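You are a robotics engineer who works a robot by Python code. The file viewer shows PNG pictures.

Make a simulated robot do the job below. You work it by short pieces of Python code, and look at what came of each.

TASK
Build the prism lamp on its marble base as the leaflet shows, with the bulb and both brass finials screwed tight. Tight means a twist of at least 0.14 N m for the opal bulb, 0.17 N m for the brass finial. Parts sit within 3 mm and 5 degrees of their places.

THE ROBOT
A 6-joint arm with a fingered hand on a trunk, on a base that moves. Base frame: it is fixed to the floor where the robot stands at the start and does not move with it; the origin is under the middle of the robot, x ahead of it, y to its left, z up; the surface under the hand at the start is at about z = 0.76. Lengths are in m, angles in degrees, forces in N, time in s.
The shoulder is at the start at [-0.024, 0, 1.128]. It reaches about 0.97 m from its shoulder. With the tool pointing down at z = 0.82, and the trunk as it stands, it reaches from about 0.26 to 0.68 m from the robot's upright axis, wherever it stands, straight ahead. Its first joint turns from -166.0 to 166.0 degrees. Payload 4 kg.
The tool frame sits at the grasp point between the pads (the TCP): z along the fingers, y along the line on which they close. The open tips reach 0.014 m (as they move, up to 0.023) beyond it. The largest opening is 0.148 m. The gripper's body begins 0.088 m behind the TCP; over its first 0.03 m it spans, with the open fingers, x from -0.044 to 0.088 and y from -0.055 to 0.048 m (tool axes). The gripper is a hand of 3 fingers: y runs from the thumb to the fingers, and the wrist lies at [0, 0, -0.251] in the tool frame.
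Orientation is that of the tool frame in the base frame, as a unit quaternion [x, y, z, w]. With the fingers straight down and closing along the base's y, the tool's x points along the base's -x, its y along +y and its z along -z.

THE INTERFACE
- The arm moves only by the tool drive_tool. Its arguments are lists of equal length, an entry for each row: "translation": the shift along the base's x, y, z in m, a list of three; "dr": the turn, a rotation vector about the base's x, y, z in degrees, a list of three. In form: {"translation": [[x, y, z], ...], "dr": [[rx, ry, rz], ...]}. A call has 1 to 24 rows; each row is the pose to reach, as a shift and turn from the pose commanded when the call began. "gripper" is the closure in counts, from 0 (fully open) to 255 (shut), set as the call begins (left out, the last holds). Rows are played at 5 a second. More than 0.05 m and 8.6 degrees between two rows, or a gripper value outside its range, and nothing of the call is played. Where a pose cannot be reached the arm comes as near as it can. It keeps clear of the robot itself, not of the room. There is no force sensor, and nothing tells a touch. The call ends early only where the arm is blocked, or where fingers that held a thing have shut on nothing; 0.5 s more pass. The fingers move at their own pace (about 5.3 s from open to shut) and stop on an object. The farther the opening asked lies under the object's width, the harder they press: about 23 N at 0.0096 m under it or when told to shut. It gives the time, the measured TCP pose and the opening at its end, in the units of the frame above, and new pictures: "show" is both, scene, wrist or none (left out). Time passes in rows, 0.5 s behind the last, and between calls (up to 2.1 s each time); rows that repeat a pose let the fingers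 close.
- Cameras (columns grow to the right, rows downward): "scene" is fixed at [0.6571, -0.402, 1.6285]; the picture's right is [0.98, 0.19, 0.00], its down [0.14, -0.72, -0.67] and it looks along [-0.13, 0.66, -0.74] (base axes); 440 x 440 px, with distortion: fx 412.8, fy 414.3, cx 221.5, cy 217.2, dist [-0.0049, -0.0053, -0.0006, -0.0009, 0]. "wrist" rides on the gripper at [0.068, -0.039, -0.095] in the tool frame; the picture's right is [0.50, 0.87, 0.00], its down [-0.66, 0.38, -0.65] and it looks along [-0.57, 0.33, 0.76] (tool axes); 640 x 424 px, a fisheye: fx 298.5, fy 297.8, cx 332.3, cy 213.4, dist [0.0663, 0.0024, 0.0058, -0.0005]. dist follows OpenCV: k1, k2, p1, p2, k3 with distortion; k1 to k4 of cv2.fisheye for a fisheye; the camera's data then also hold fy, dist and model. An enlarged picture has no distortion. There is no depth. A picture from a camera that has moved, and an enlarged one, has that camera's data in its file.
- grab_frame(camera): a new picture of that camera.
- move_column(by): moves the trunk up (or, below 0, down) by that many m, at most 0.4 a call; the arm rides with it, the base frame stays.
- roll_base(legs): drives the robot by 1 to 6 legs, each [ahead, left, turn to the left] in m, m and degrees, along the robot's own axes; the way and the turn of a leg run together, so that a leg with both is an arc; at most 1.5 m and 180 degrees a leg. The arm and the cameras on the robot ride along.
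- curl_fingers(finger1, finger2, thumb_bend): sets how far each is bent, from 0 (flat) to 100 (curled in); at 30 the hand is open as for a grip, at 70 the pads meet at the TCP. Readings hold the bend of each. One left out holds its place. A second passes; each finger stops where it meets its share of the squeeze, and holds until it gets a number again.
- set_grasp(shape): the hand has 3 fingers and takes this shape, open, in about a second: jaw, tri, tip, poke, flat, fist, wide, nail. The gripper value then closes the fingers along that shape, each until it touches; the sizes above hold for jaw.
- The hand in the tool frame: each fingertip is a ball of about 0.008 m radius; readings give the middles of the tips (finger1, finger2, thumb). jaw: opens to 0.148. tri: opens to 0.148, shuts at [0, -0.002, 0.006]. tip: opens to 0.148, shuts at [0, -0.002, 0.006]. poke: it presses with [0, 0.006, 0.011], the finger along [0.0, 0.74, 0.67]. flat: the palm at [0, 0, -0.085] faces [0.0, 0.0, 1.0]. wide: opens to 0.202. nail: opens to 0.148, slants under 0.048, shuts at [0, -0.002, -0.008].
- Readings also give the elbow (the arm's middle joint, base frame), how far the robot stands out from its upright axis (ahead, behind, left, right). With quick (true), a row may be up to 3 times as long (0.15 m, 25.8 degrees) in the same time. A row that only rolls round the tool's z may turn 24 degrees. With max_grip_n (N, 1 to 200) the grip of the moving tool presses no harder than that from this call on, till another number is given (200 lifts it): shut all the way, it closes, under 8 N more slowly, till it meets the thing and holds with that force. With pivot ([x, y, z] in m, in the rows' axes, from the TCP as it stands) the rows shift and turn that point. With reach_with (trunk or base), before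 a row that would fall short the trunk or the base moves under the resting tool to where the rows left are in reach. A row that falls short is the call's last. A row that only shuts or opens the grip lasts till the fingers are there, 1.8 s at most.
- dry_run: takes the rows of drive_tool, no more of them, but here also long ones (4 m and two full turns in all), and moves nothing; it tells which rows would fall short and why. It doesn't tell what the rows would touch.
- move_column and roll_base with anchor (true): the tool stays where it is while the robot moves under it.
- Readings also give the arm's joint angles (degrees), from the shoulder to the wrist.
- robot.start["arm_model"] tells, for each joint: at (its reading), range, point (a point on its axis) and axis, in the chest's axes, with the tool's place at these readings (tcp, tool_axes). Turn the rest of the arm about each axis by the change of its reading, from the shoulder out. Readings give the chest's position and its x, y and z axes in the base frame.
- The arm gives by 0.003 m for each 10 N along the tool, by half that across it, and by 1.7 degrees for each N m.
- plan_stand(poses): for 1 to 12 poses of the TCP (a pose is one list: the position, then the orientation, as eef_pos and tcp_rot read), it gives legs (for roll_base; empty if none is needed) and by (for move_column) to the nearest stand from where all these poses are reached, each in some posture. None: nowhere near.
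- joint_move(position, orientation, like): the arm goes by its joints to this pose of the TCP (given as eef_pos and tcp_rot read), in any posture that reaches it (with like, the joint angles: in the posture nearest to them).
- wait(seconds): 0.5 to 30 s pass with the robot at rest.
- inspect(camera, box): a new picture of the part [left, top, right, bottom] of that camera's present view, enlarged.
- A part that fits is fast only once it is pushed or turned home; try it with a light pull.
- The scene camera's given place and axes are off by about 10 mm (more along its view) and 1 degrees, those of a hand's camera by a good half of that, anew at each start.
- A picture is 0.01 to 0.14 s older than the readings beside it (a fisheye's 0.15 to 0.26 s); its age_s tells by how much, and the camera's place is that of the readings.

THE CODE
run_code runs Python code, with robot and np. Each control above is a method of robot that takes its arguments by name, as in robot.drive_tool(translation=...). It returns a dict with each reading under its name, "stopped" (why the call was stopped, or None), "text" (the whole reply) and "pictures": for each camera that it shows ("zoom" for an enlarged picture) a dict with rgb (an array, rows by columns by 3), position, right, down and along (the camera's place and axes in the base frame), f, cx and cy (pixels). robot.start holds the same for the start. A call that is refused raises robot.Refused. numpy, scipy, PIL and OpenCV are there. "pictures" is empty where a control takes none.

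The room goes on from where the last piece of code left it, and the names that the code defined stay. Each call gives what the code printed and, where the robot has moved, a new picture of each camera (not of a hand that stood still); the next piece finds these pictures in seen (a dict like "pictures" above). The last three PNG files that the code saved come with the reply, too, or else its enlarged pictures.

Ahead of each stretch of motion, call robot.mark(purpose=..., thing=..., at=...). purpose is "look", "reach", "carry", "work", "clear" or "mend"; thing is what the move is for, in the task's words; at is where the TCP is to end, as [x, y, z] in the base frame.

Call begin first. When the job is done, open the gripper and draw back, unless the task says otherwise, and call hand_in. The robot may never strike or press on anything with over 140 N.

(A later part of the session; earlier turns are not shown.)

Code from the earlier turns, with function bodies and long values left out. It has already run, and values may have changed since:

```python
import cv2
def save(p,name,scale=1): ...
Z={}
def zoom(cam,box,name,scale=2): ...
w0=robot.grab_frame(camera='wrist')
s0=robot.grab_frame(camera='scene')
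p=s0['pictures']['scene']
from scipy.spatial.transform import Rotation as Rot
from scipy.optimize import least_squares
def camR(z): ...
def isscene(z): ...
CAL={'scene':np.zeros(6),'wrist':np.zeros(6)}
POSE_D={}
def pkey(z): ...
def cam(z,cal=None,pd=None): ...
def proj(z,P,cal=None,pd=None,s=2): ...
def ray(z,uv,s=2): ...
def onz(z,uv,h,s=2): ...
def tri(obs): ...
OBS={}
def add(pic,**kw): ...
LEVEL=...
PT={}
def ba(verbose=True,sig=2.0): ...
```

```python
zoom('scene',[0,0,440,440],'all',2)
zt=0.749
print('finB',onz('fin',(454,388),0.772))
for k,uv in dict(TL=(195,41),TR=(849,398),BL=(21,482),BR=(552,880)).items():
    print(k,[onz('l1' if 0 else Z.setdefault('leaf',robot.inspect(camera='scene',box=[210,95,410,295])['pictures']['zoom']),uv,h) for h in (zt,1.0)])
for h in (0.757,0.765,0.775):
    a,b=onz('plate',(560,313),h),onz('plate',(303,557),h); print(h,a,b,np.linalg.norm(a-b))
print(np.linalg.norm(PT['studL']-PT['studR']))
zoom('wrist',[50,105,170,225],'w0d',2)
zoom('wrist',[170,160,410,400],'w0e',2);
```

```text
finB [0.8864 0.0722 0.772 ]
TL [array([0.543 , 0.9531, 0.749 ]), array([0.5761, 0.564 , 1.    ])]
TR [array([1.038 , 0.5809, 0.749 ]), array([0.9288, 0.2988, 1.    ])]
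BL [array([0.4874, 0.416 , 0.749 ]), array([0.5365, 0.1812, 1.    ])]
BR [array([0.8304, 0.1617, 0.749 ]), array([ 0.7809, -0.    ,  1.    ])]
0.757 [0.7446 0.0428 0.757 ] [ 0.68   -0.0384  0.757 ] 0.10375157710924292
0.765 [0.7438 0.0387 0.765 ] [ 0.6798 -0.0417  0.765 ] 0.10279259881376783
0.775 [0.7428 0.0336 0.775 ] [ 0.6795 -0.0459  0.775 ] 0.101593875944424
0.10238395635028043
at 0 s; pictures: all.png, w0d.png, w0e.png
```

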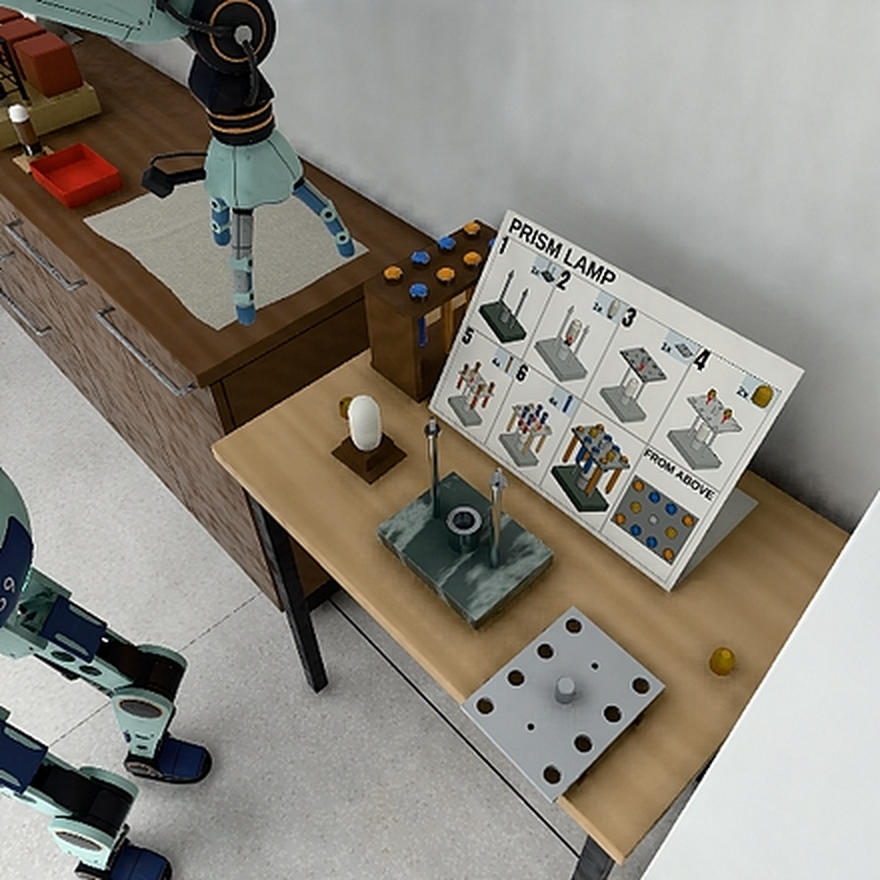

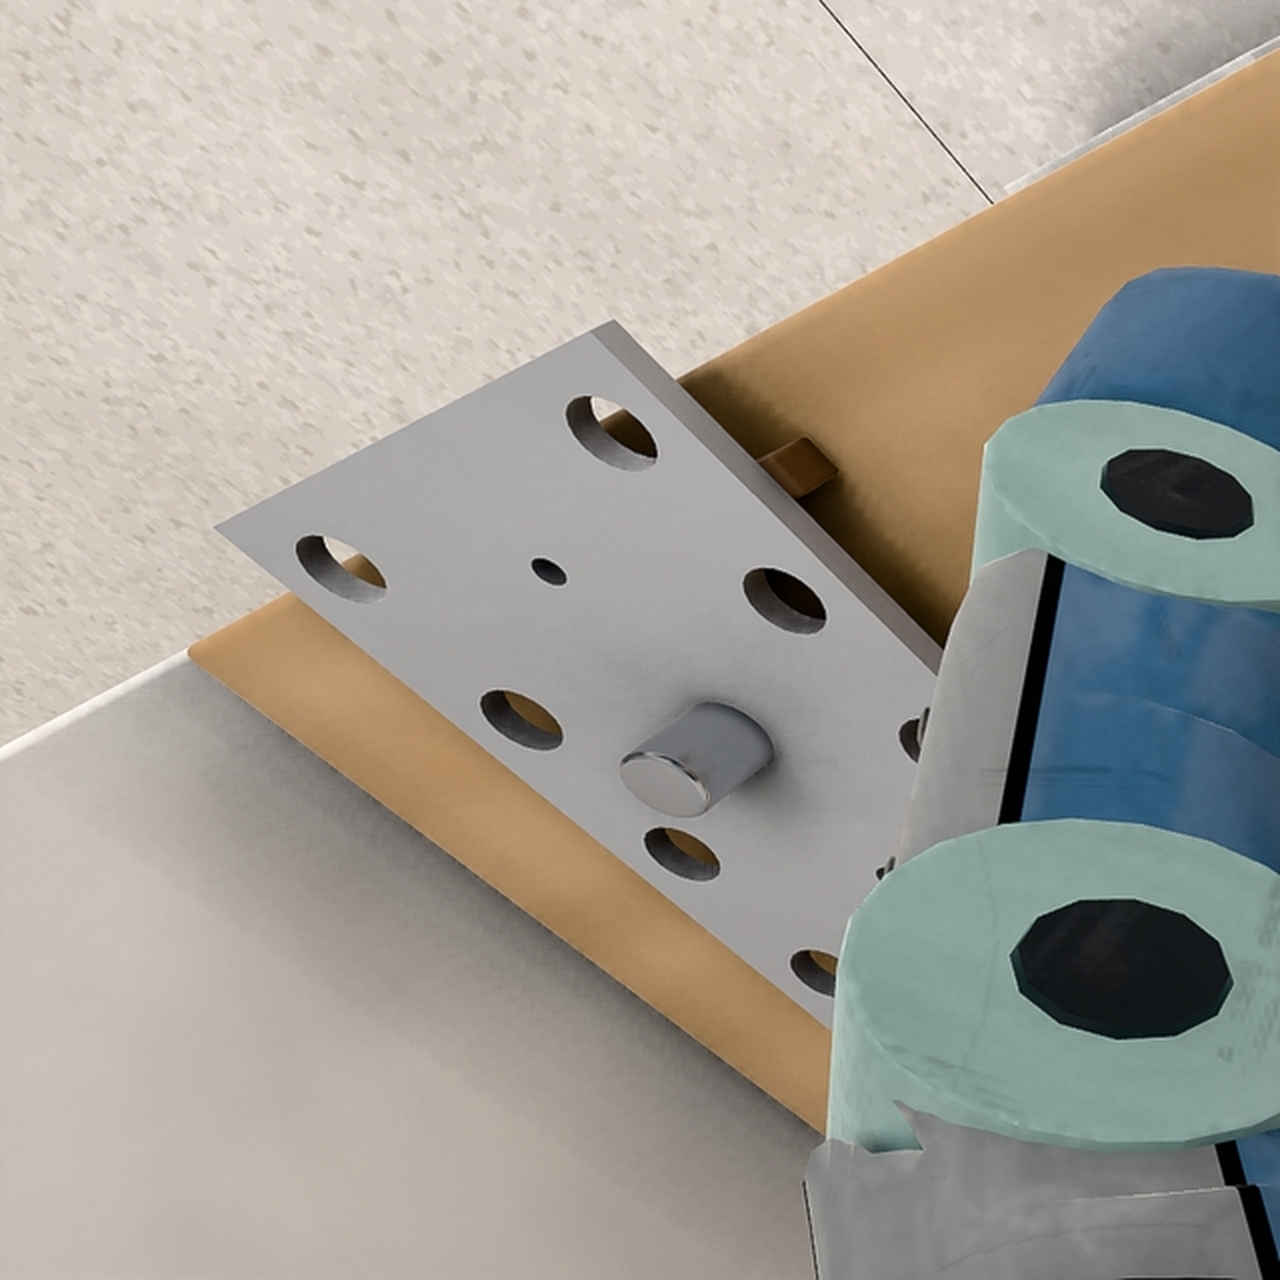

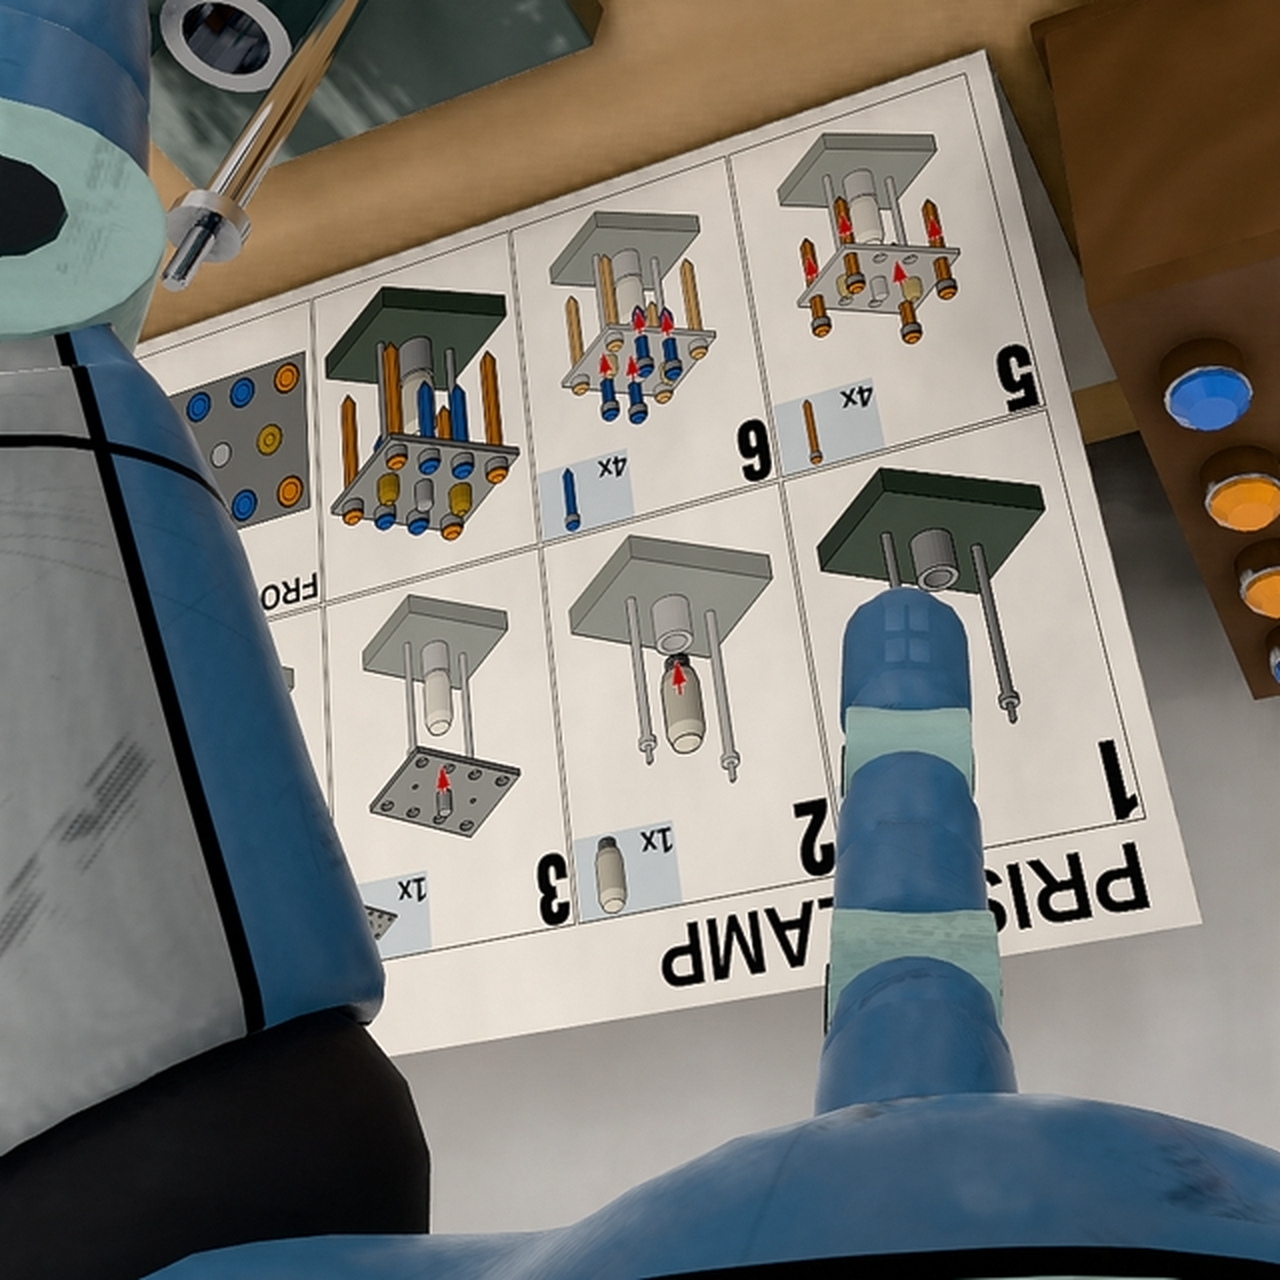

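```python
add('plate',pNL=(21,472),pNR=(389,860),pFL=(473,71),pFR=(844,395),hl0=(121,471),hl1=(244,361),hl2=(362,254),hl3=(475,152),hr0=(389,748),hr1=(514,623),hr2=(632,505),hr3=(745,392),sN=(303,557),sF=(560,313),knob=(445,388))
add('w0d',pNL=(592,331),pNR=(214,527),hl0=(611,433),hl1=(785,601),hr0=(341,569),hr1=(522,720),hr2=(682,854),sN=(549,572),knob=(662,787))
LEVEL.append(['pNL','pNR','pFL','pFR','hl0','hl1','hl2','hl3','hr0','hr1','hr2','hr3','sN','sF'])
add('leaf',leafTL=(195,41),leafTR=(849,398),g1=(232,378),g2=(358,463),g3=(500,562))
add('w0e',leafTL=(1201,923),g1=(779,481),g2=(541,546),g3=(324,603))
LEVEL.append(['leafTL','leafTR']);LEVEL.append(['g1','g2','g3'])
ba()
def tabax():
    global ex,ey,O
    ex=PT['studR']-PT['studL'];ex[2]=0;ex/=np.linalg.norm(ex);ey=np.cross([0,0,1],ex);O=(PT['studR']+PT['studL'])/2;O[2]=0
tabax()
def T(P): P=np.array(P)-O; return np.array([P@ex,P@ey,P[2]])
def Ti(t): return O+t[0]*ex+t[1]*ey+np.array([0,0,t[2]])
print(np.degrees(np.arctan2(ey[1],ey[0])))
for k in PT: print(k,T(PT[k]))
for k,uv in dict(tNL=(212,445),tNR=(621,862),tFR=(850,535),tF=(756,475)).items(): print(k,T(onz('all',uv,zt)))
print('finB',T(onz('fin',(454,388),0.772)))
print('robot',T([0,0,0]),'cam',T([0.6571,-0.402,1.6285]))
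for h in (0.9,1.1,1.3,1.4): print(h,T(onz('all',(880,490),h)),T(onz('all',(642,880),h)))
print('toe',T(onz('all',(212,762),0.02)),T(onz('all',(172,868),0.02)),'counter',T(onz('all',(283,612),0.0)),T(onz('all',(200,375),0.9)))
```

```text
scene [2.4782 4.2522 7.4739] [-0.4505  0.0206  1.7493] sd [ 6.6139  5.9781 13.9819]
wrist [ 0.9237  0.5758 -4.5857] [ 0.2499  0.0021 -0.3249] sd [4.923  4.553  7.0477] [0.1984 0.3129 0.341 ]
studL [0.5317 0.2071 0.9569] sd [6.2 5.2 7.4] {'base': 0.2, 'w0a': 0.1}
sock [0.5721 0.1755 0.8168] sd [6.8 5.3 9. ] {'base': 0.8, 'w0a': 0.5}
bNL [0.461  0.1763 0.7749] sd [5.9 5.2 9.6] {'base': 0.8, 'w0a': 0.3}
bFL [0.5414 0.2826 0.7749] sd [6.8 5.6 9.6] {'base': 0.6, 'w0a': 0.4}
finA [0.3683 0.3923 0.7741] sd [6.  6.5 9.8] {'bulb': 1.0, 'w0b': 0.7}
hNL [0.3816 0.3109 0.7755] sd [5.8 5.7 9.7] {'bulb': 1.0, 'w0b': 0.7}
hNR [0.4234 0.2825 0.7755] sd [5.9 5.5 9.7] {'bulb': 2.6, 'w0b': 1.8}
leafBL [0.4834 0.4155 0.7505] sd [ 6.7  6.7 10.1] {'bulb': 0.4, 'w0b': 0.3}
L0 [0.4241 0.5022 0.9275] sd [6.4 7.6 7.9] {'rack': 0.6, 'w0c': 0.3}
L1 [0.4547 0.5424 0.9274] sd [6.8 8.1 7.9] {'rack': 0.9, 'w0c': 0.7}
L2 [0.4853 0.5826 0.9274] sd [7.1 8.7 7.9] {'rack': 0.6, 'w0c': 0.4}
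L3 [0.5161 0.623  0.9275] sd [7.5 9.3 7.9] {'rack': 0.3, 'w0c': 0.2}
R0 [0.4661 0.4698 0.9274] sd [6.6 7.2 7.9] {'rack': 0.5, 'w0c': 0.2}
R1 [0.4966 0.5099 0.9275] sd [6.9 7.7 7.9] {'rack': 1.1, 'w0c': 0.6}
R2 [0.5274 0.5501 0.9274] sd [7.3 8.2 7.9] {'rack': 1.3, 'w0c': 1.1}
rNL [0.3828 0.4911 0.9085] sd [6.3 7.5 8.1] {'rack': 1.6, 'w0c': 1.0}
rNR [0.4634 0.4288 0.9085] sd [6.4 6.7 8.1] {'rack': 1.3, 'w0c': 0.6}
rFL [0.5186 0.6685 0.9086] sd [ 7.8 10.   8.1] {'rack': 0.6, 'w0c': 0.7}
pNL [ 0.5995 -0.0309  0.7677] sd [7.  6.5 9.7] {'plate': 2.1, 'w0d': 1.2}
pNR [ 0.7047 -0.1151  0.7678] sd [8.3 7.7 9.7] {'plate': 1.9, 'w0d': 1.3}
hl0 [ 0.6257 -0.0275  0.768 ] sd [7.3 6.5 9.7] {'plate': 1.6, 'w0d': 1.0}
hl1 [0.655  0.0094 0.7679] sd [7.6 6.3 9.7] {'plate': 0.3, 'w0d': 0.3}
hr0 [ 0.7023 -0.0885  0.7679] sd [8.2 7.4 9.7] {'plate': 0.5, 'w0d': 0.4}
hr1 [ 0.7316 -0.0516  0.7679] sd [8.6 7.1 9.7] {'plate': 0.6, 'w0d': 0.5}
hr2 [ 0.7608 -0.015   0.7679] sd [9.  6.8 9.7] {'plate': 0.2, 'w0d': 0.2}
sN [ 0.6762 -0.0428  0.7679] sd [7.9 6.8 9.7] {'plate': 0.4, 'w0d': 0.5}
knob [ 0.7081 -0.0027  0.7943] sd [8.3 6.5 9.3] {'plate': 0.6, 'w0d': 0.6}
leafTL [0.5756 0.5364 1.0166] sd [7.6 8.1 7. ] {'leaf': 0.4, 'w0e': 0.2}
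g1 [0.6176 0.4046 0.8721] sd [7.7 6.7 8.4] {'leaf': 1.9, 'w0e': 1.5}
g2 [0.6977 0.3428 0.8723] sd [8.5 6.3 8.4] {'leaf': 1.1, 'w0e': 0.9}
g3 [0.778  0.2799 0.8723] sd [9.5 6.1 8.4] {'leaf': 1.1, 'w0e': 1.2}
R3 [0.5572 0.5898 0.9274] sd [7.8 8.9 7.9] {'w0c': 0.0}
rFR [0.5988 0.6059 0.9085] sd [8.4 9.2 8.1] {'w0c': 0.0}
bFR [0.6835 0.1737 0.7749] sd [8.2 5.8 9.6] {'base': 0.0}
bNR [0.6023 0.0681 0.7749] sd [7.  5.7 9.6] {'base': 0.0}
studR [0.613  0.1452 0.9569] sd [6.9 5.4 7.4] {'base': 0.0}
pFL [0.7113 0.1093 0.7679] sd [8.4 6.  9.7] {'plate': 0.0}
pFR [0.8166 0.0251 0.7679] sd [9.9 6.8 9.7] {'plate': 0.0}
hl2 [0.6842 0.0463 0.7679] sd [8.  6.2 9.7] {'plate': 0.0}
hl3 [0.7135 0.0831 0.7679] sd [8.4 6.1 9.7] {'plate': 0.0}
hr3 [0.7901 0.0218 0.7679] sd [9.5 6.7 9.7] {'plate': 0.0}
sF [0.7397 0.0371 0.7679] sd [8.8 6.4 9.7] {'plate': 0.0}
leafTR [0.9173 0.2774 1.0166] sd [11.5  7.3  7.1] {'leaf': 0.0}
52.712941086113815
studL [-0.0511 -0.      0.9569]
sock [ 0.0002 -0.0007  0.8168]
bNL [-0.0887 -0.0674  0.7749]
bFL [-0.0891  0.0659  0.7749]
finA [-0.2933  0.0483  0.7741]
hNL [-0.2334 -0.0084  0.7755]
hNR [-0.1829 -0.0057  0.7755]
leafBL [-0.2158  0.1365  0.7505]
L0 [-0.3155  0.1695  0.9275]
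L1 [-0.3155  0.2201  0.9274]
L2 [-0.3155  0.2706  0.9274]
L3 [-0.3155  0.3213  0.9275]
R0 [-0.2625  0.1692  0.9274]
R1 [-0.2625  0.2196  0.9275]
R2 [-0.2623  0.2702  0.9274]
rNL [-0.3416  0.1357  0.9085]
rNR [-0.2398  0.1349  0.9085]
rFL [-0.3411  0.3591  0.9086]
R3 [-0.2626  0.3199  0.9274]
rFR [-0.2393  0.358   0.9085]
bFR [0.0899 0.0654 0.7749]
bNR [ 0.0893 -0.0679  0.7749]
studR [ 0.0511 -0.      0.9569]
pNL [ 0.147  -0.1483  0.7677]
pNR [ 0.2817 -0.1516  0.7678]
hl0 [ 0.1658 -0.1297  0.768 ]
hl1 [ 0.1668 -0.0827  0.7679]
hr0 [ 0.2637 -0.1319  0.7679]
hr1 [ 0.2647 -0.0848  0.7679]
hr2 [ 0.2657 -0.0379  0.7679]
sN [ 0.2153 -0.1113  0.7679]
knob [ 0.2163 -0.0601  0.7943]
leafTL [-0.2157  0.2885  1.0166]
g1 [-0.1024  0.2092  0.8721]
g2 [-0.0013  0.2085  0.8723]
g3 [0.1008 0.2071 0.8723]
pFL [0.151  0.031  0.7679]
pFR [0.2858 0.0277 0.7679]
hl2 [ 0.1677 -0.0356  0.7679]
hl3 [0.1687 0.0114 0.7679]
hr3 [0.2668 0.0091 0.7679]
sF [ 0.2174 -0.0093  0.7679]
leafTR [0.2131 0.2895 1.0166]
tNL [-0.3787 -0.1321  0.749 ]
tNR [ 0.361  -0.1397  0.749 ]
tFR [0.3205 0.3703 0.749 ]
tF [0.184  0.3702 0.749 ]
finB [0.3095 0.1044 0.772 ]
robot [-0.3487 -0.4869  0.    ] cam [ 0.4177 -0.4087  1.6285]
0.9 [0.3299 0.3141 0.9   ] [ 0.3904 -0.184   0.9   ]
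1.1 [0.3543 0.1143 1.1   ] [ 0.398  -0.2456  1.1   ]
1.3 [ 0.3788 -0.0856  1.3   ] [ 0.4057 -0.3071  1.3   ]
1.4 [ 0.391  -0.1856  1.4   ] [ 0.4095 -0.3379  1.4   ]
toe [-0.3417 -0.3508  0.02  ] [-0.2301 -0.5055  0.02  ] counter [-0.5261 -0.0537  0.    ] [-0.3532 -0.1258  0.9   ]
at 0 s; pictures: none, as the robot has not moved
```

```python
zoom('scene',[65,50,185,170],'hand0',2)
def quat(yaw):  # yaw: turn of the start orientation about base z
    return (Rot.from_euler('z',yaw,degrees=True)*Rot.from_quat([0,1,0,0])).as_quat()
def pose(t,yaw): return list(map(float,np.r_[Ti(t),quat(yaw)]))
sets={'bulb':[pose([-0.209,0.018,0.83],30),pose([0,0,0.87],20),pose([0,0,1.0],20)],
'bulb+plate+fin':[pose([-0.209,0.018,0.83],30),pose([0,0,0.87],20),pose([0,0,1.02],20),pose([0.216,-0.06,0.78],0),pose([0.31,0.104,0.76],0),pose([-0.293,0.048,0.76],50)],
'prisms':[pose([-0.3155,0.321,0.92],50),pose([-0.3155,0.321,1.07],50),pose([-0.2625,0.321,1.07],50),pose([0.07,0.05,1.1],20),pose([0.07,-0.05,0.96],20),pose([-0.07,-0.05,0.96],20)]}
sets['all']=sets['bulb+plate+fin']+sets['prisms']
for k,v in sets.items():
    r=robot.plan_stand(poses=v); print(k,r['text'])
tcp=np.array(robot.start['eef_pos']);R0=Rot.from_quat(robot.start['tcp_rot'])
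print(proj('hand0',tcp+R0.apply(robot.start['fingertips'])))
```

```text
bulb legs: [[0.075, 0.0, 0.0]]
by: 0.0
bulb+plate+fin legs: [[0.375, 0.0, 0.0]]
by: 0.0
prisms legs: None
by: None
all legs: None
by: None
[[315.9371 500.2056]
 [765.771  535.1106]
 [406.1013 774.2253]]
at 0 s; pictures: scene, wrist, hand0.png
```

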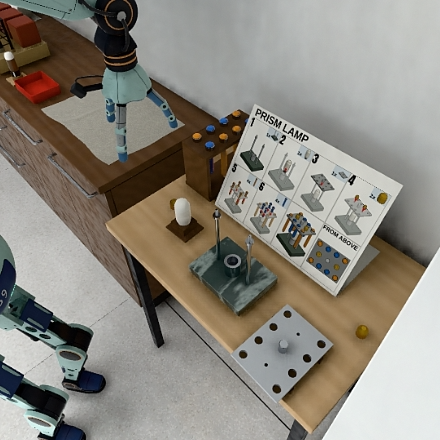

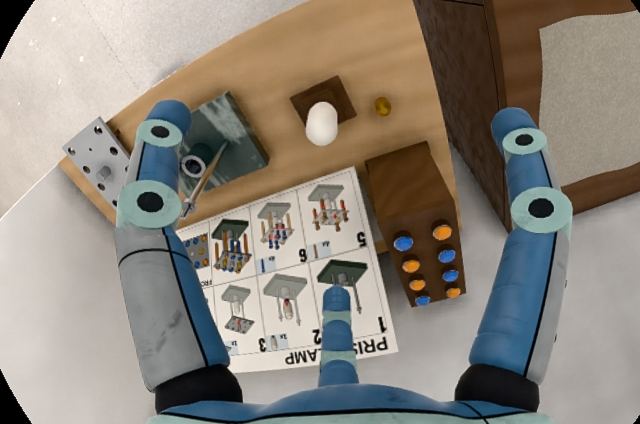

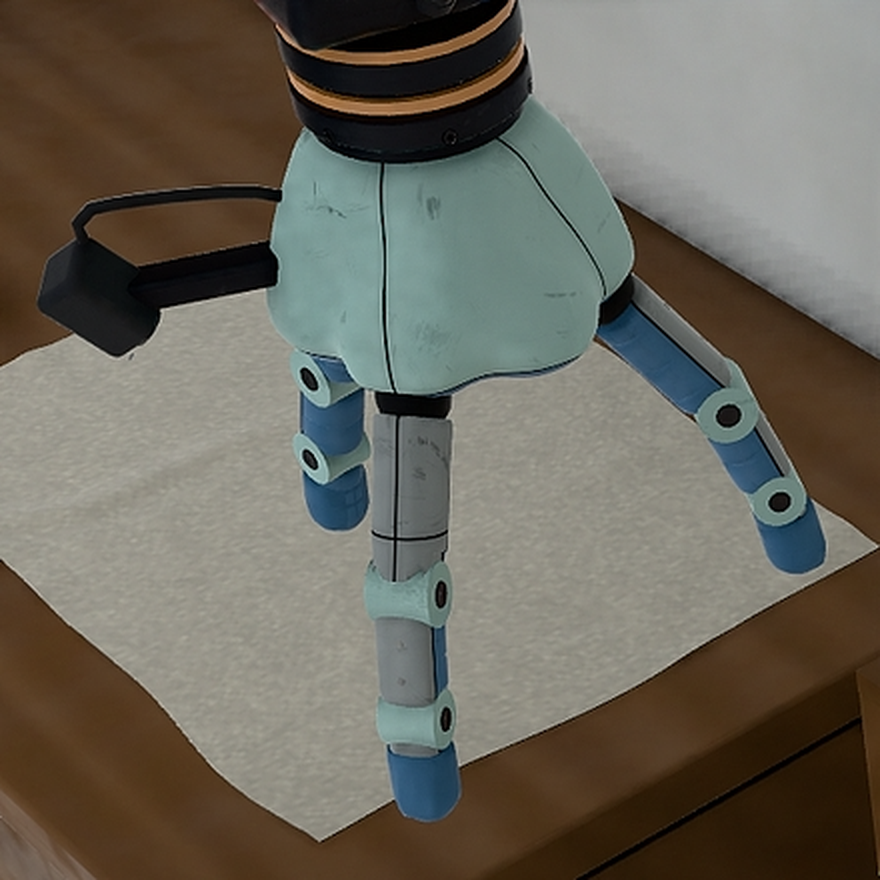

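```python
def legs_end(legs,start=(0,0,0)):
    x,y,h=start
    for a,l,t in legs:
        th=np.radians(t)
        if abs(th)<1e-6: dx,dy=a,l
        else: dx,dy=(a*np.sin(th)-l*(1-np.cos(th)))/th,(a*(1-np.cos(th))+l*np.sin(th))/th
        c,s=np.cos(np.radians(h)),np.sin(np.radians(h)); x+=c*dx-s*dy;y+=s*dx+c*dy;h+=t
    return x,y,h
for nm,ts in {'L0':[[-0.3155,0.17,0.92],[-0.3155,0.17,1.05]],'L1':[[-0.3155,0.22,0.92],[-0.3155,0.22,1.05]],'L2':[[-0.3155,0.27,0.92],[-0.3155,0.27,1.05]],'L3low':[[-0.3155,0.321,0.92]],'L3':[[-0.3155,0.321,0.92],[-0.3155,0.321,1.05]],'R3':[[-0.2625,0.321,0.92],[-0.2625,0.321,1.02]],'finB':[[0.31,0.104,0.76]]}.items():
    r=robot.plan_stand(poses=[pose(t,50) for t in ts]); print(nm,r['legs'],r['by'],end=' ')
    if r['legs']: e=legs_end(r['legs']);print(T([e[0],e[1],0]),e[2])
    else: print()
for h in (0.6,0.7,0.8,0.9): print(h,onz('all',(32,540),h))
for h in (0.25,0.3,0.35,0.4): print('knee',h,onz('all',(187,675),h),onz('all',(135,785),h))
print('toe',onz('all',(212,762),0.02),onz('all',(172,868),0.02))
# prism lengths
for k,uv in [('R0',(346,620)),('R1',(452,655))]:
    zs=np.linspace(0.75,0.9,151);e=[np.linalg.norm(proj('rack',np.r_[PT[k][:2],z])-uv) for z in zs];print(k,zs[np.argmin(e)],min(e))
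```

```text
L0 [[0.225, 0.0, 0.0]] 0.0 [-0.1697 -0.3506  0.    ] 0.0
L1 [[0.3, 0.0, 0.0]] 0.0 [-0.11   -0.3052  0.    ] 0.0
L2 [[0.375, 0.0, 0.0]] 0.0 [-0.0503 -0.2597  0.    ] 0.0
L3low [[0.375, 0.0, 0.0]] 0.0 [-0.0503 -0.2597  0.    ] 0.0
L3 [[0.375, 0.0, 0.0]] 0.0 [-0.0503 -0.2597  0.    ] 0.0
R3 [[0.375, 0.0, 0.0]] 0.0 [-0.0503 -0.2597  0.    ] 0.0
finB [[0.375, 0.0, 0.0]] 0.0 [-0.0503 -0.2597  0.    ] 0.0
0.6 [-0.0932  0.196   0.6   ]
0.7 [-0.0195  0.1376  0.7   ]
0.8 [0.0543 0.0792 0.8   ]
0.9 [0.128  0.0208 0.9   ]
knee 0.25 [0.0714 0.1716 0.25  ] [ 0.0583 -0.024   0.25  ]
knee 0.3 [0.0929 0.1508 0.3   ] [ 0.0803 -0.0377  0.3   ]
knee 0.35 [0.1143 0.1299 0.35  ] [ 0.1022 -0.0514  0.35  ]
knee 0.4 [0.1358 0.1091 0.4   ] [ 0.1241 -0.0651  0.4   ]
toe [0.088  0.1041 0.02  ] [ 0.0831 -0.0866  0.02  ]
R0 0.8170000000000001 0.1412427653534893
R1 0.768 2.4170433987561104
at 0 s; pictures: scene, wrist
```

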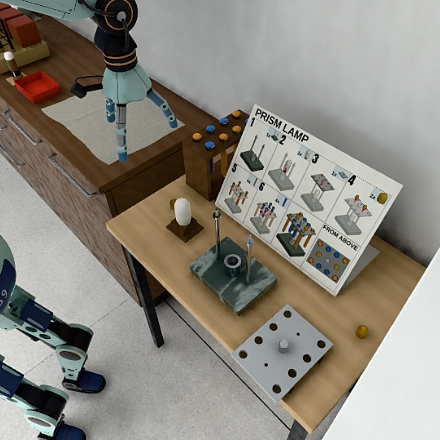

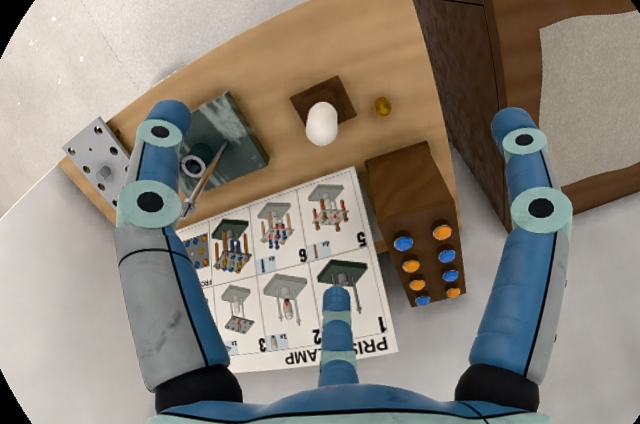

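```python
ST=dict(robot.start)
_zoom=zoom
def zoom(cam,box,name,scale=2):
    z=_zoom(cam,box,name,scale); z['tcp']=np.array(ST['eef_pos']); z['rot']=Rot.from_quat(ST['tcp_rot']); z['tips']=np.array(ST['fingertips']); return z
for z in Z.values(): z['tcp']=np.array(ST['eef_pos']); z['rot']=Rot.from_quat(ST['tcp_rot']); z['tips']=np.array(ST['fingertips'])
zoom('wrist',[90,95,230,235],'w0t');zoom('wrist',[460,100,600,240],'w0f')
def darkblobs(name,thr=45,amin=30,amax=1e5):
    g=Z[name]['rgb'].max(2); n,lab,st,c=cv2.connectedComponentsWithStats((g<thr).astype(np.uint8))
    return [(tuple(np.round((c[i]+.5)*2-.5,1)),int(st[i,4])) for i in range(1,n) if amin<st[i,4]<amax]
for n in ('w0t','w0f'): print(darkblobs(n,60,300))
print(darkblobs('hand0',50,20,200))
AM=robot.start['arm_model']
def fk(q):
    R=np.eye(3);t=np.zeros(3);pts=[]
    for i in range(7):
        a=np.array(AM['axis'][i]);p=np.array(AM['point'][i]);pts.append(R@p+t)
        if np.linalg.norm(a)<.5: continue
        Ri=Rot.from_rotvec(a/np.linalg.norm(a)*np.radians(q[i]-AM['at'][i])).as_matrix()
        t=t+R@(p-Ri@p);R=R@Ri
    return R@np.array(AM['tcp'])+t,R@np.array(AM['tool_axes']).T,pts
Cp0=np.array(ST['chest position']);Ca0=np.array(ST['chest axes']).T
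p,R,_=fk(AM['at']);print(Cp0+Ca0@p,Ca0@R)
def ik(P,Rt,stand,q0=None):
    Rb=Rot.from_euler('z',stand[2],degrees=True).as_matrix();Cp=np.r_[stand[:2],0]+Rb@Cp0;Ca=Rb@Ca0
    ii=[0,1,3,4,5,6];rg=np.array(AM['range'])[ii]
    def f(x):
        q=np.zeros(7);q[ii]=x;p,R,_=fk(q);return np.r_[(Cp+Ca@p-P)*1e3,Rot.from_matrix(Ca@R@Rt.T).as_rotvec()*200]
    s=least_squares(f,[0,10,100,0,60,0],bounds=(rg[:,0],rg[:,1]));return np.round(s.x),round(np.linalg.norm(s.fun),1)
stand=np.r_[Ti([-0.17,-0.305,0])[:2],52.7];print(stand)
for t in ([-0.3155,0.321,1.07],[-0.3155,0.321,.92],[0.31,0.104,0.76],[-0.07,-0.05,1.12],[-0.209,0.018,0.83],[0,0,0.87],[-0.293,0.048,0.76],[0.216,-0.06,0.78],T(ST['eef_pos'])):
    print(t,ik(Ti(t),Rot.from_quat(quat(-37)).as_matrix(),stand))
```

```text
[((np.float64(163.8), np.float64(398.8)), 314), ((np.float64(401.8), np.float64(510.7)), 1557), ((np.float64(732.0), np.float64(459.1)), 2666), ((np.float64(1127.4), np.float64(608.5)), 14680), ((np.float64(579.6), np.float64(667.3)), 1448), ((np.float64(319.4), np.float64(563.1)), 724), ((np.float64(35.5), np.float64(691.6)), 401), ((np.float64(938.3), np.float64(742.3)), 689), ((np.float64(995.2), np.float64(703.2)), 1080), ((np.float64(1050.4), np.float64(746.9)), 378), ((np.float64(201.2), np.float64(831.5)), 333), ((np.float64(673.9), np.float64(954.4)), 6431), ((np.float64(1216.6), np.float64(1123.5)), 1111), ((np.float64(808.6), np.float64(1206.9)), 824)]
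[((np.float64(181.9), np.float64(442.3)), 71026), ((np.float64(667.4), np.float64(174.2)), 318), ((np.float64(487.3), np.float64(497.5)), 2298), ((np.float64(656.9), np.float64(685.7)), 1222), ((np.float64(604.5), np.float64(943.5)), 5642), ((np.float64(1068.8), np.float64(941.7)), 1461), ((np.float64(721.5), np.float64(1191.4)), 1164)]
[((np.float64(308.9), np.float64(378.8)), 59), ((np.float64(728.1), np.float64(415.6)), 107), ((np.float64(768.3), np.float64(451.8)), 37), ((np.float64(309.9), np.float64(459.5)), 37), ((np.float64(779.4), np.float64(501.5)), 83), ((np.float64(440.5), np.float64(594.5)), 58), ((np.float64(434.0), np.float64(663.5)), 40), ((np.float64(695.2), np.float64(650.7)), 41), ((np.float64(445.5), np.float64(719.1)), 47)]
[0.3381 0.2873 1.0913] [[-1.      0.0002  0.0004]
 [ 0.0002  1.      0.    ]
 [-0.0004 -0.     -1.    ]]
[ 0.2524  0.0365 52.7   ]
[-0.3155, 0.321, 1.07] (array([-13.,  45.,  46.,  -2.,  82.,  13.]), np.float64(0.0))
[-0.3155, 0.321, 0.92] (array([-13.,  51.,  58.,  -2.,  64.,  13.]), np.float64(0.0))
[0.31, 0.104, 0.76] (array([ 47.,  66.,  62.,   7.,  48., -52.]), np.float64(0.0))
[-0.07, -0.05, 1.12] (array([ 22., -17., 128.,   3.,  61., -24.]), np.float64(0.0))
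[-0.209, 0.018, 0.83] (array([ -6.,  28., 134.,  -4.,  11.,  10.]), np.float64(0.0))
[0, 0, 0.87] (array([ 27.,  23., 131.,  10.,  20., -37.]), np.float64(0.0))
[-0.293, 0.048, 0.76] (array([-18.,  42., 123., -15.,   9.,  32.]), np.float64(0.0))
[0.216, -0.06, 0.78] (array([ 54.,  46., 109.,  17.,  22., -70.]), np.float64(0.0))
[-0.2542 -0.0529  1.0912] (array([-19., -16., 133.,  -3.,  56.,  20.]), np.float64(0.0))
at 0 s; pictures: w0t.png, w0f.png
```

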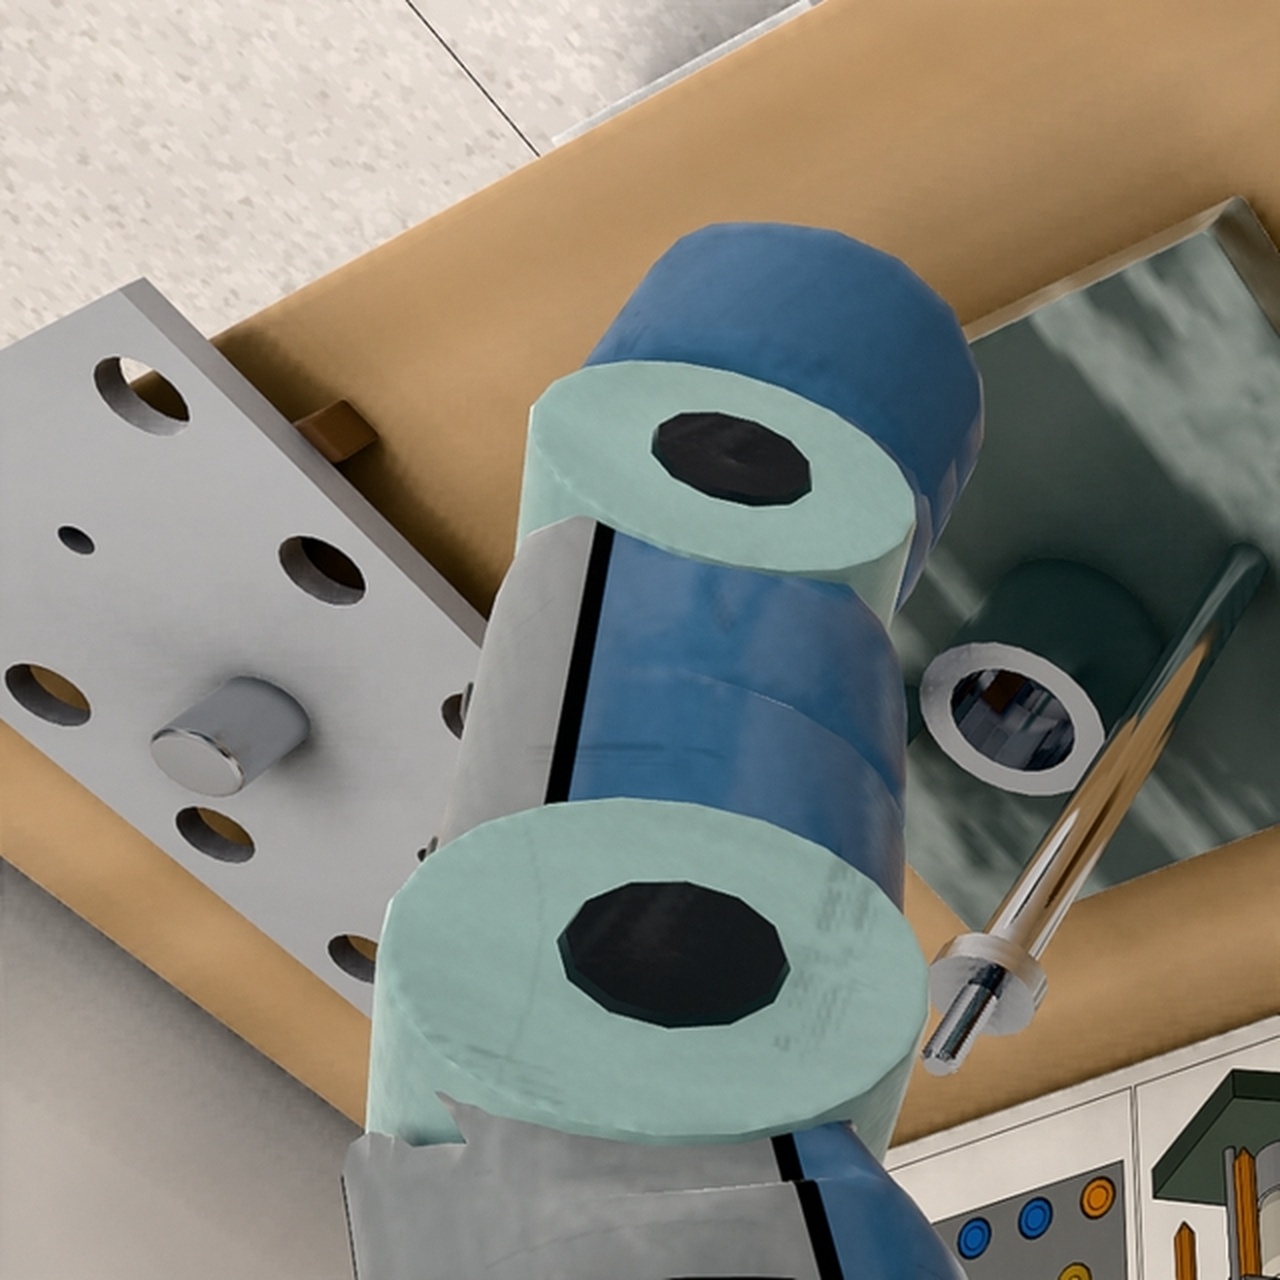

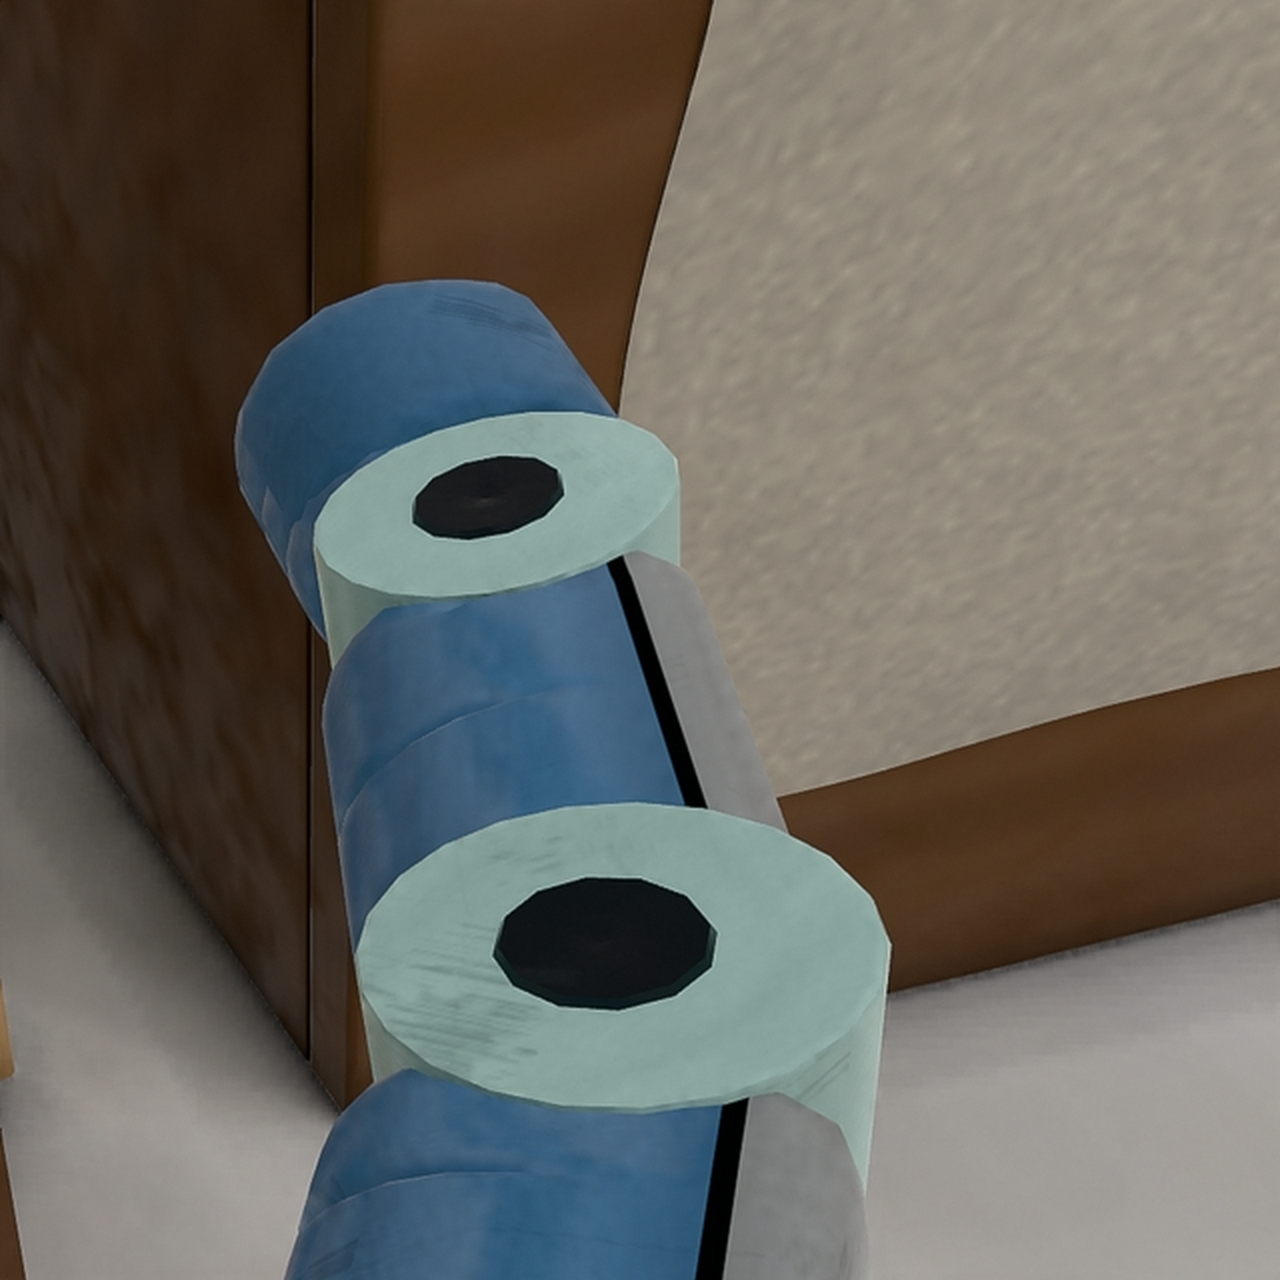

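```python
HOBS=[] # (state, pic, finger idx, joint 0 mid/1 distal/2 tip, side, uv)
HOBS+=[('open','w0t',2,1,1,(732,458)),('open','w0t',2,0,1,(674,951)),('open','w0f',0,1,-1,(487.3,497)),('open','w0f',0,0,-1,(604.5,940)),
('open','hand0',0,0,-1,(308.9,378.8)),('open','hand0',0,1,-1,(309.9,459.5)),('open','hand0',1,0,1,(728.1,415.6)),('open','hand0',1,1,1,(779.4,501.5)),('open','hand0',2,0,-1,(440.5,594.5)),('open','hand0',2,1,-1,(445.5,719.1)),
('open','hand0',0,2,0,(339,501)),('open','hand0',1,2,0,(798,546)),('open','hand0',2,2,0,(427,794))]
FE=np.array([[np.cos(a),np.sin(a),0] for a in np.radians([30,150,270])]);FT=np.cross([0,0,1],FE)
HS={};HW=np.array([.011,.010,.011,.010])
def ba(verbose=True,sig=2.0,show=None):
    names=[k for k in OBS if len({pkey(Z[p]) for p in OBS[k]})>=2]
    for g in LEVEL:
        if any(k in names for k in g): names+=[k for k in g if k in OBS and k not in names]
    X0={}
    for k in names:
        if len({pkey(Z[p]) for p in OBS[k]})>=2: X0[k]=tri(list(OBS[k].items()))
    for g in LEVEL:
        hs=[X0[k][2] for k in g if k in X0]
        for k in g:
            if k in names and k not in X0: p=list(OBS[k])[0]; X0[k]=onz(p,OBS[k][p],np.mean(hs))
    pics=sorted({p for k in names for p in OBS[k]})
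    keys=sorted({pkey(Z[p]) for p in pics if not isscene(Z[p])})
    sts=sorted({h[0] for h in HOBS})
    idx={k:i for i,k in enumerate(names)}
    per={p:([idx[k] for k in names if p in OBS[k]],np.array([OBS[k][p] for k in names if p in OBS[k]],float)) for p in pics}
    n1=12+6*len(keys);n0=n1+4+4*len(sts)
    def unpack(x): return {'scene':x[:6],'wrist':x[6:12]},{k:x[12+6*i:18+6*i] for i,k in enumerate(keys)},x[n0:].reshape(-1,3),x[n1:n1+4],{s:x[n1+4+4*i:n1+8+4*i] for i,s in enumerate(sts)}
    def hres(cal,hw,hs):
        r=[]
        for s,p,f,j,sd,uv in HOBS:
            z=Z[p]
            q=z['tips'][f] if j==2 else FE[f]*hs[s][2*j]+[0,0,hs[s][2*j+1]]+sd*FT[f]*hw[j+(2 if f==2 else 0)]
            e=proj(z,z['tcp']+z['rot'].apply(q),cal,{})-uv
            r.append(e/(4 if j==2 else 2 if isscene(z) else 8))
        return np.array(r)
    def res(x):
        cal,pd,X,hw,hs=unpack(x); r=[]
        for p in pics:
            ii,uv=per[p]; r.append(((np.atleast_2d(proj(Z[p],X[ii],cal,pd))-uv)/sig).ravel())
        r.append(cal['scene']/[.008,.008,.015,.015,.015,.015]); r.append(cal['wrist']/[.005,.005,.008,.009,.009,.009])
        for k in keys: r.append(pd[k]/[.0004,.0004,.0004,.0012,.0012,.0012])
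        for g in LEVEL:
            h=np.array([X[idx[k],2] for k in g if k in idx])
            if len(h)>1: r.append((h-h.mean())/0.0003)
        r.append(hres(cal,hw,hs).ravel()); r.append((hw[:2]-hw[2:])/0.001)
        return np.concatenate(r)
    x0=np.r_[CAL['scene'],CAL['wrist'],np.zeros(6*len(keys)),HW,np.ravel([HS.get(s,[.06,-.04,.07,-.012]) for s in sts]),np.array([X0[k] for k in names]).ravel()]
    s=least_squares(res,x0,loss='soft_l1',f_scale=2,x_scale=0.001)
    cal,pd,X,hw,hs=unpack(s.x); CAL.update(cal); POSE_D.clear(); POSE_D.update(pd);HW[:]=hw;HS.update(hs)
    sd=np.sqrt(np.diag(np.linalg.inv(s.jac.T@s.jac)))
    for k in names: PT[k]=X[idx[k]]
    print('scene',cal['scene'][:3]*1e3,np.degrees(cal['scene'][3:]),'sd',sd[:3]*1e3)
    print('wrist',cal['wrist'][:3]*1e3,np.degrees(cal['wrist'][3:]),'sd',sd[6:9]*1e3,np.degrees(sd[9:12]))
    print('hand',hw,hs,np.round(np.linalg.norm(hres(cal,hw,hs),axis=1),1))
    for k in keys: print(' pose',k[:3],np.round(pd[k][:3]*1e3,2),np.round(np.degrees(pd[k][3:]),2))
    if verbose:
        for k in names:
            if show is None or k in show: print(k,PT[k],'sd',np.round(sd[n0+3*idx[k]:n0+3*idx[k]+3]*1e3,1),{p:round(float(np.linalg.norm(proj(p,PT[k])-OBS[k][p])),1) for p in OBS[k]})
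KEY=['studL','studR','sock','finA','knob','sN','sF','L0','L3','R0','leafBL','bNL','hNL']
ba(show=KEY)
```

```text
scene [-2.0315 -5.0562 28.7179] [-0.4943 -0.323   1.3124] sd [3.5814 3.007  8.4977]
wrist [ -4.073   -0.0585 -10.1394] [ 0.1623  0.3908 -0.73  ] sd [0.4453 0.7173 1.5174] [0.1666 0.1976 0.1639]
hand [0.0089 0.0079 0.009  0.008 ] {'open': array([ 0.0655, -0.0477,  0.0773, -0.0159])} [1.1 0.8 0.7 0.6 0.3 0.3 0.3 0.6 0.3 0.  1.5 0.4 1.1]
 pose (np.float64(0.2712), np.float64(0.2484), np.float64(1.186)) [ 0.07  0.12 -0.05] [-0.    0.   -0.01]
studL [0.5223 0.2051 0.9691] sd [1.9 1.2 1.7] {'base': 1.0, 'w0a': 0.5}
sock [0.5618 0.1751 0.8337] sd [2.4 1.6 2.8] {'base': 1.0, 'w0a': 0.6}
bNL [0.4544 0.1748 0.7933] sd [1.5 1.6 3.2] {'base': 0.6, 'w0a': 0.3}
finA [0.3629 0.3825 0.7925] sd [1.2 1.5 3.4] {'bulb': 1.1, 'w0b': 0.8}
hNL [0.3765 0.304  0.7938] sd [1.1 1.1 3.2] {'bulb': 1.2, 'w0b': 0.7}
leafBL [0.4739 0.406  0.7697] sd [1.9 1.8 3.6] {'bulb': 0.6, 'w0b': 0.5}
L0 [0.4156 0.4891 0.9408] sd [1.4 2.2 2. ] {'rack': 0.7, 'w0c': 0.3}
L3 [0.5034 0.6068 0.9407] sd [2.2 3.4 2.1] {'rack': 0.2, 'w0c': 0.1}
R0 [0.4565 0.4582 0.9407] sd [1.6 1.9 2. ] {'rack': 0.5, 'w0c': 0.4}
sN [ 0.6646 -0.0348  0.7863] sd [3.4 3.5 3.4] {'plate': 0.4, 'w0d': 0.6}
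knob [0.695  0.0042 0.8118] sd [3.7 3.2 3.2] {'plate': 0.7, 'w0d': 0.7}
studR [0.6015 0.1464 0.9691] sd [2.6 1.9 1.7] {'base': 0.0}
sF [0.7251 0.043  0.7862] sd [4.  3.  3.4] {'plate': 0.0}
at 0 s; pictures: none, as the robot has not moved
```

```python
def upd(r,pr=True):
    for k,v in r.items():
        if k!='pictures': ST[k]=v
    if pr: print('t',r['t'],'stop',r['stopped'],'pos',r['eef_pos'],'yaw/tilt',np.round(ypr(r['tcp_rot']),2),'w',r['width'],'bend',r['bend'],'q',r['joint angles'])
    return r
def ypr(q): return (Rot.from_quat(q)*Rot.from_quat([0,1,0,0]).inv()).as_euler('zyx',degrees=True)
th=np.radians(52.7);A=np.array([[np.sin(th),-(1-np.cos(th))],[1-np.cos(th),np.sin(th)]])/th
a,l=np.linalg.solve(A,[0.247,0.036]);print(a,l,legs_end([[a,l,52.7]]))
robot.mark(purpose='reach',thing='opal bulb',at=list(ST['eef_pos']))
r=upd(robot.roll_base(legs=[[float(a),float(l),52.7]],anchor=True));print(r['text'])
```

```text
0.24589187919262187 -0.08016843760144386 (np.float64(0.24699999999999997), np.float64(0.03599999999999999), 52.7)
t 9.8 stop stopped in leg 1: the robot was blocked (the scanner: something stands in the base's way); the commanded pose is now the measured one pos [0.3327, 0.2912, 1.0898] yaw/tilt [ 1.03  0.11 -0.12] w 0.1478 bend [30.0, 30.0, 30.0] q [-20.6, -11.4, 0.0, 128.5, -3.1, 56.0, -22.0]
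t: 9.8
eef_pos: [0.3327, 0.2912, 1.0898]
tcp_rot: [-0.009, 1.0, -0.001, -0.001]
width: 0.1478
shape: jaw
bend: [30.0, 30.0, 30.0]
fingertips: [[0.071, 0.0405, 0.0065], [-0.0709, 0.0408, 0.0056], [0.0002, -0.0814, 0.0059]]
joint angles: [-20.6, -11.4, 0.0, 128.5, -3.1, 56.0, -22.0]
elbow: [0.2222, 0.0047, 1.5031]
trunk travel left (down, up): [-0.277, 0.04]
robot x, y, heading: [0.2201, 0.0207, 47.0]
stands out: [0.365, 0.276, 0.336, 0.26]
chest position: [0.1816, -0.02, 1.1311]
chest axes: [[0.6779, 0.7235, -0.13], [-0.7297, 0.6837, 0.0], [0.0889, 0.0949, 0.9915]]
stopped in leg 1: the robot was blocked (the scanner: something stands in the base's way); the commanded pose is now the measured one
at 10 s; pictures: scene, wrist
```

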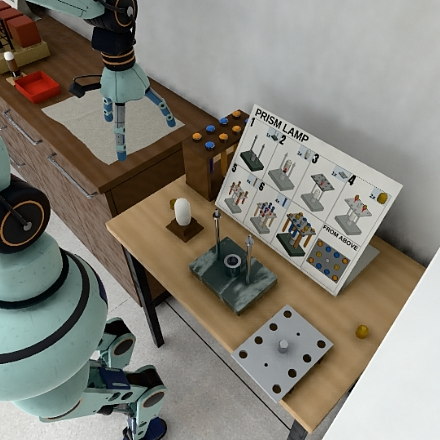

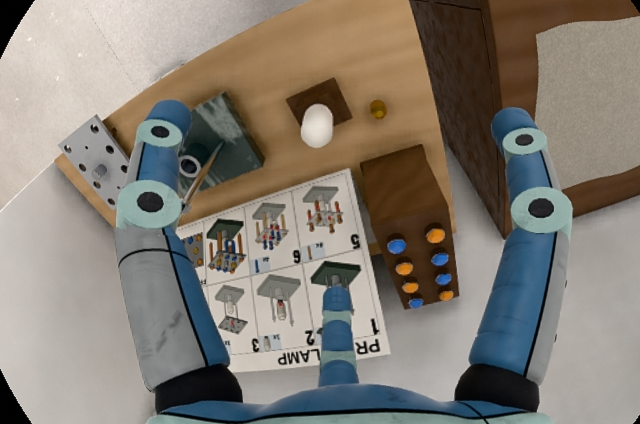

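```python
tabax()
print(T(np.r_[ST['robot x, y, heading'][:2],0]))
CMD={'p':np.array(ST['eef_pos']),'R':Rot.from_quat(ST['tcp_rot'])}
def RY(yaw): return Rot.from_quat(quat(yaw))
def dry(poses):
    tr=[(np.array(p)-CMD['p']).tolist() for p,R in poses];dr=[np.degrees((R*CMD['R'].inv()).as_rotvec()).tolist() for p,R in poses]
    return robot.dry_run(translation=tr,dr=dr)['text']
stand=np.array(ST['robot x, y, heading'])
for nm,P in dict(L3=[0.51,0.615,1.075],R3=[0.55,0.582,1.04],finB=[0.875,0.075,0.775]).items():
    print(nm,ik(np.array(P),RY(0).as_matrix(),stand)); print(dry([(P,RY(0))]))
zoom('scene',[65,50,185,170],'hand1',2)
print(darkblobs('hand1',50,20,200))
z=Z['hand1']
for s,p,f,j,sd,uv in HOBS[4:10]:
    q=FE[f]*HS[s][2*j]+[0,0,HS[s][2*j+1]]+sd*FT[f]*HW[j]; print(proj(z,z['tcp']+z['rot'].apply(q)))
```

```text
[-0.1824 -0.328   0.    ]
L3 (array([-17.,  51.,  33.,  -2.,  89., -26.]), np.float64(0.0))
every row is in reach
fingertips at the last pose, as now bent (base frame): [[0.439, 0.655, 1.07], [0.581, 0.655, 1.07], [0.511, 0.532, 1.07]]
R3 (array([-13.,  47.,  45.,  -2.,  80., -30.]), np.float64(0.0))
every row is in reach
fingertips at the last pose, as now bent (base frame): [[0.479, 0.622, 1.035], [0.621, 0.622, 1.035], [0.551, 0.499, 1.035]]
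finB (array([ 40.,  68.,  51.,   6.,  55., -87.]), np.float64(0.0))
every row is in reach
fingertips at the last pose, as now bent (base frame): [[0.804, 0.115, 0.77], [0.946, 0.115, 0.77], [0.876, -0.008, 0.77]]
[((np.float64(39.9), np.float64(262.3)), 25), ((np.float64(294.0), np.float64(374.9)), 57), ((np.float64(472.2), np.float64(372.1)), 45), ((np.float64(714.9), np.float64(407.6)), 108), ((np.float64(754.6), np.float64(443.4)), 38), ((np.float64(294.6), np.float64(455.5)), 37), ((np.float64(765.8), np.float64(493.5)), 83), ((np.float64(432.6), np.float64(587.3)), 53), ((np.float64(426.5), np.float64(655.5)), 36), ((np.float64(437.9), np.float64(711.6)), 46)]
[293.5359 377.7948]
[294.3029 457.5832]
[712.3768 409.8943]
[765.0748 495.2043]
[430.1439 588.8329]
[435.6048 713.5937]
at 10 s; pictures: scene, wrist, hand1.png
```

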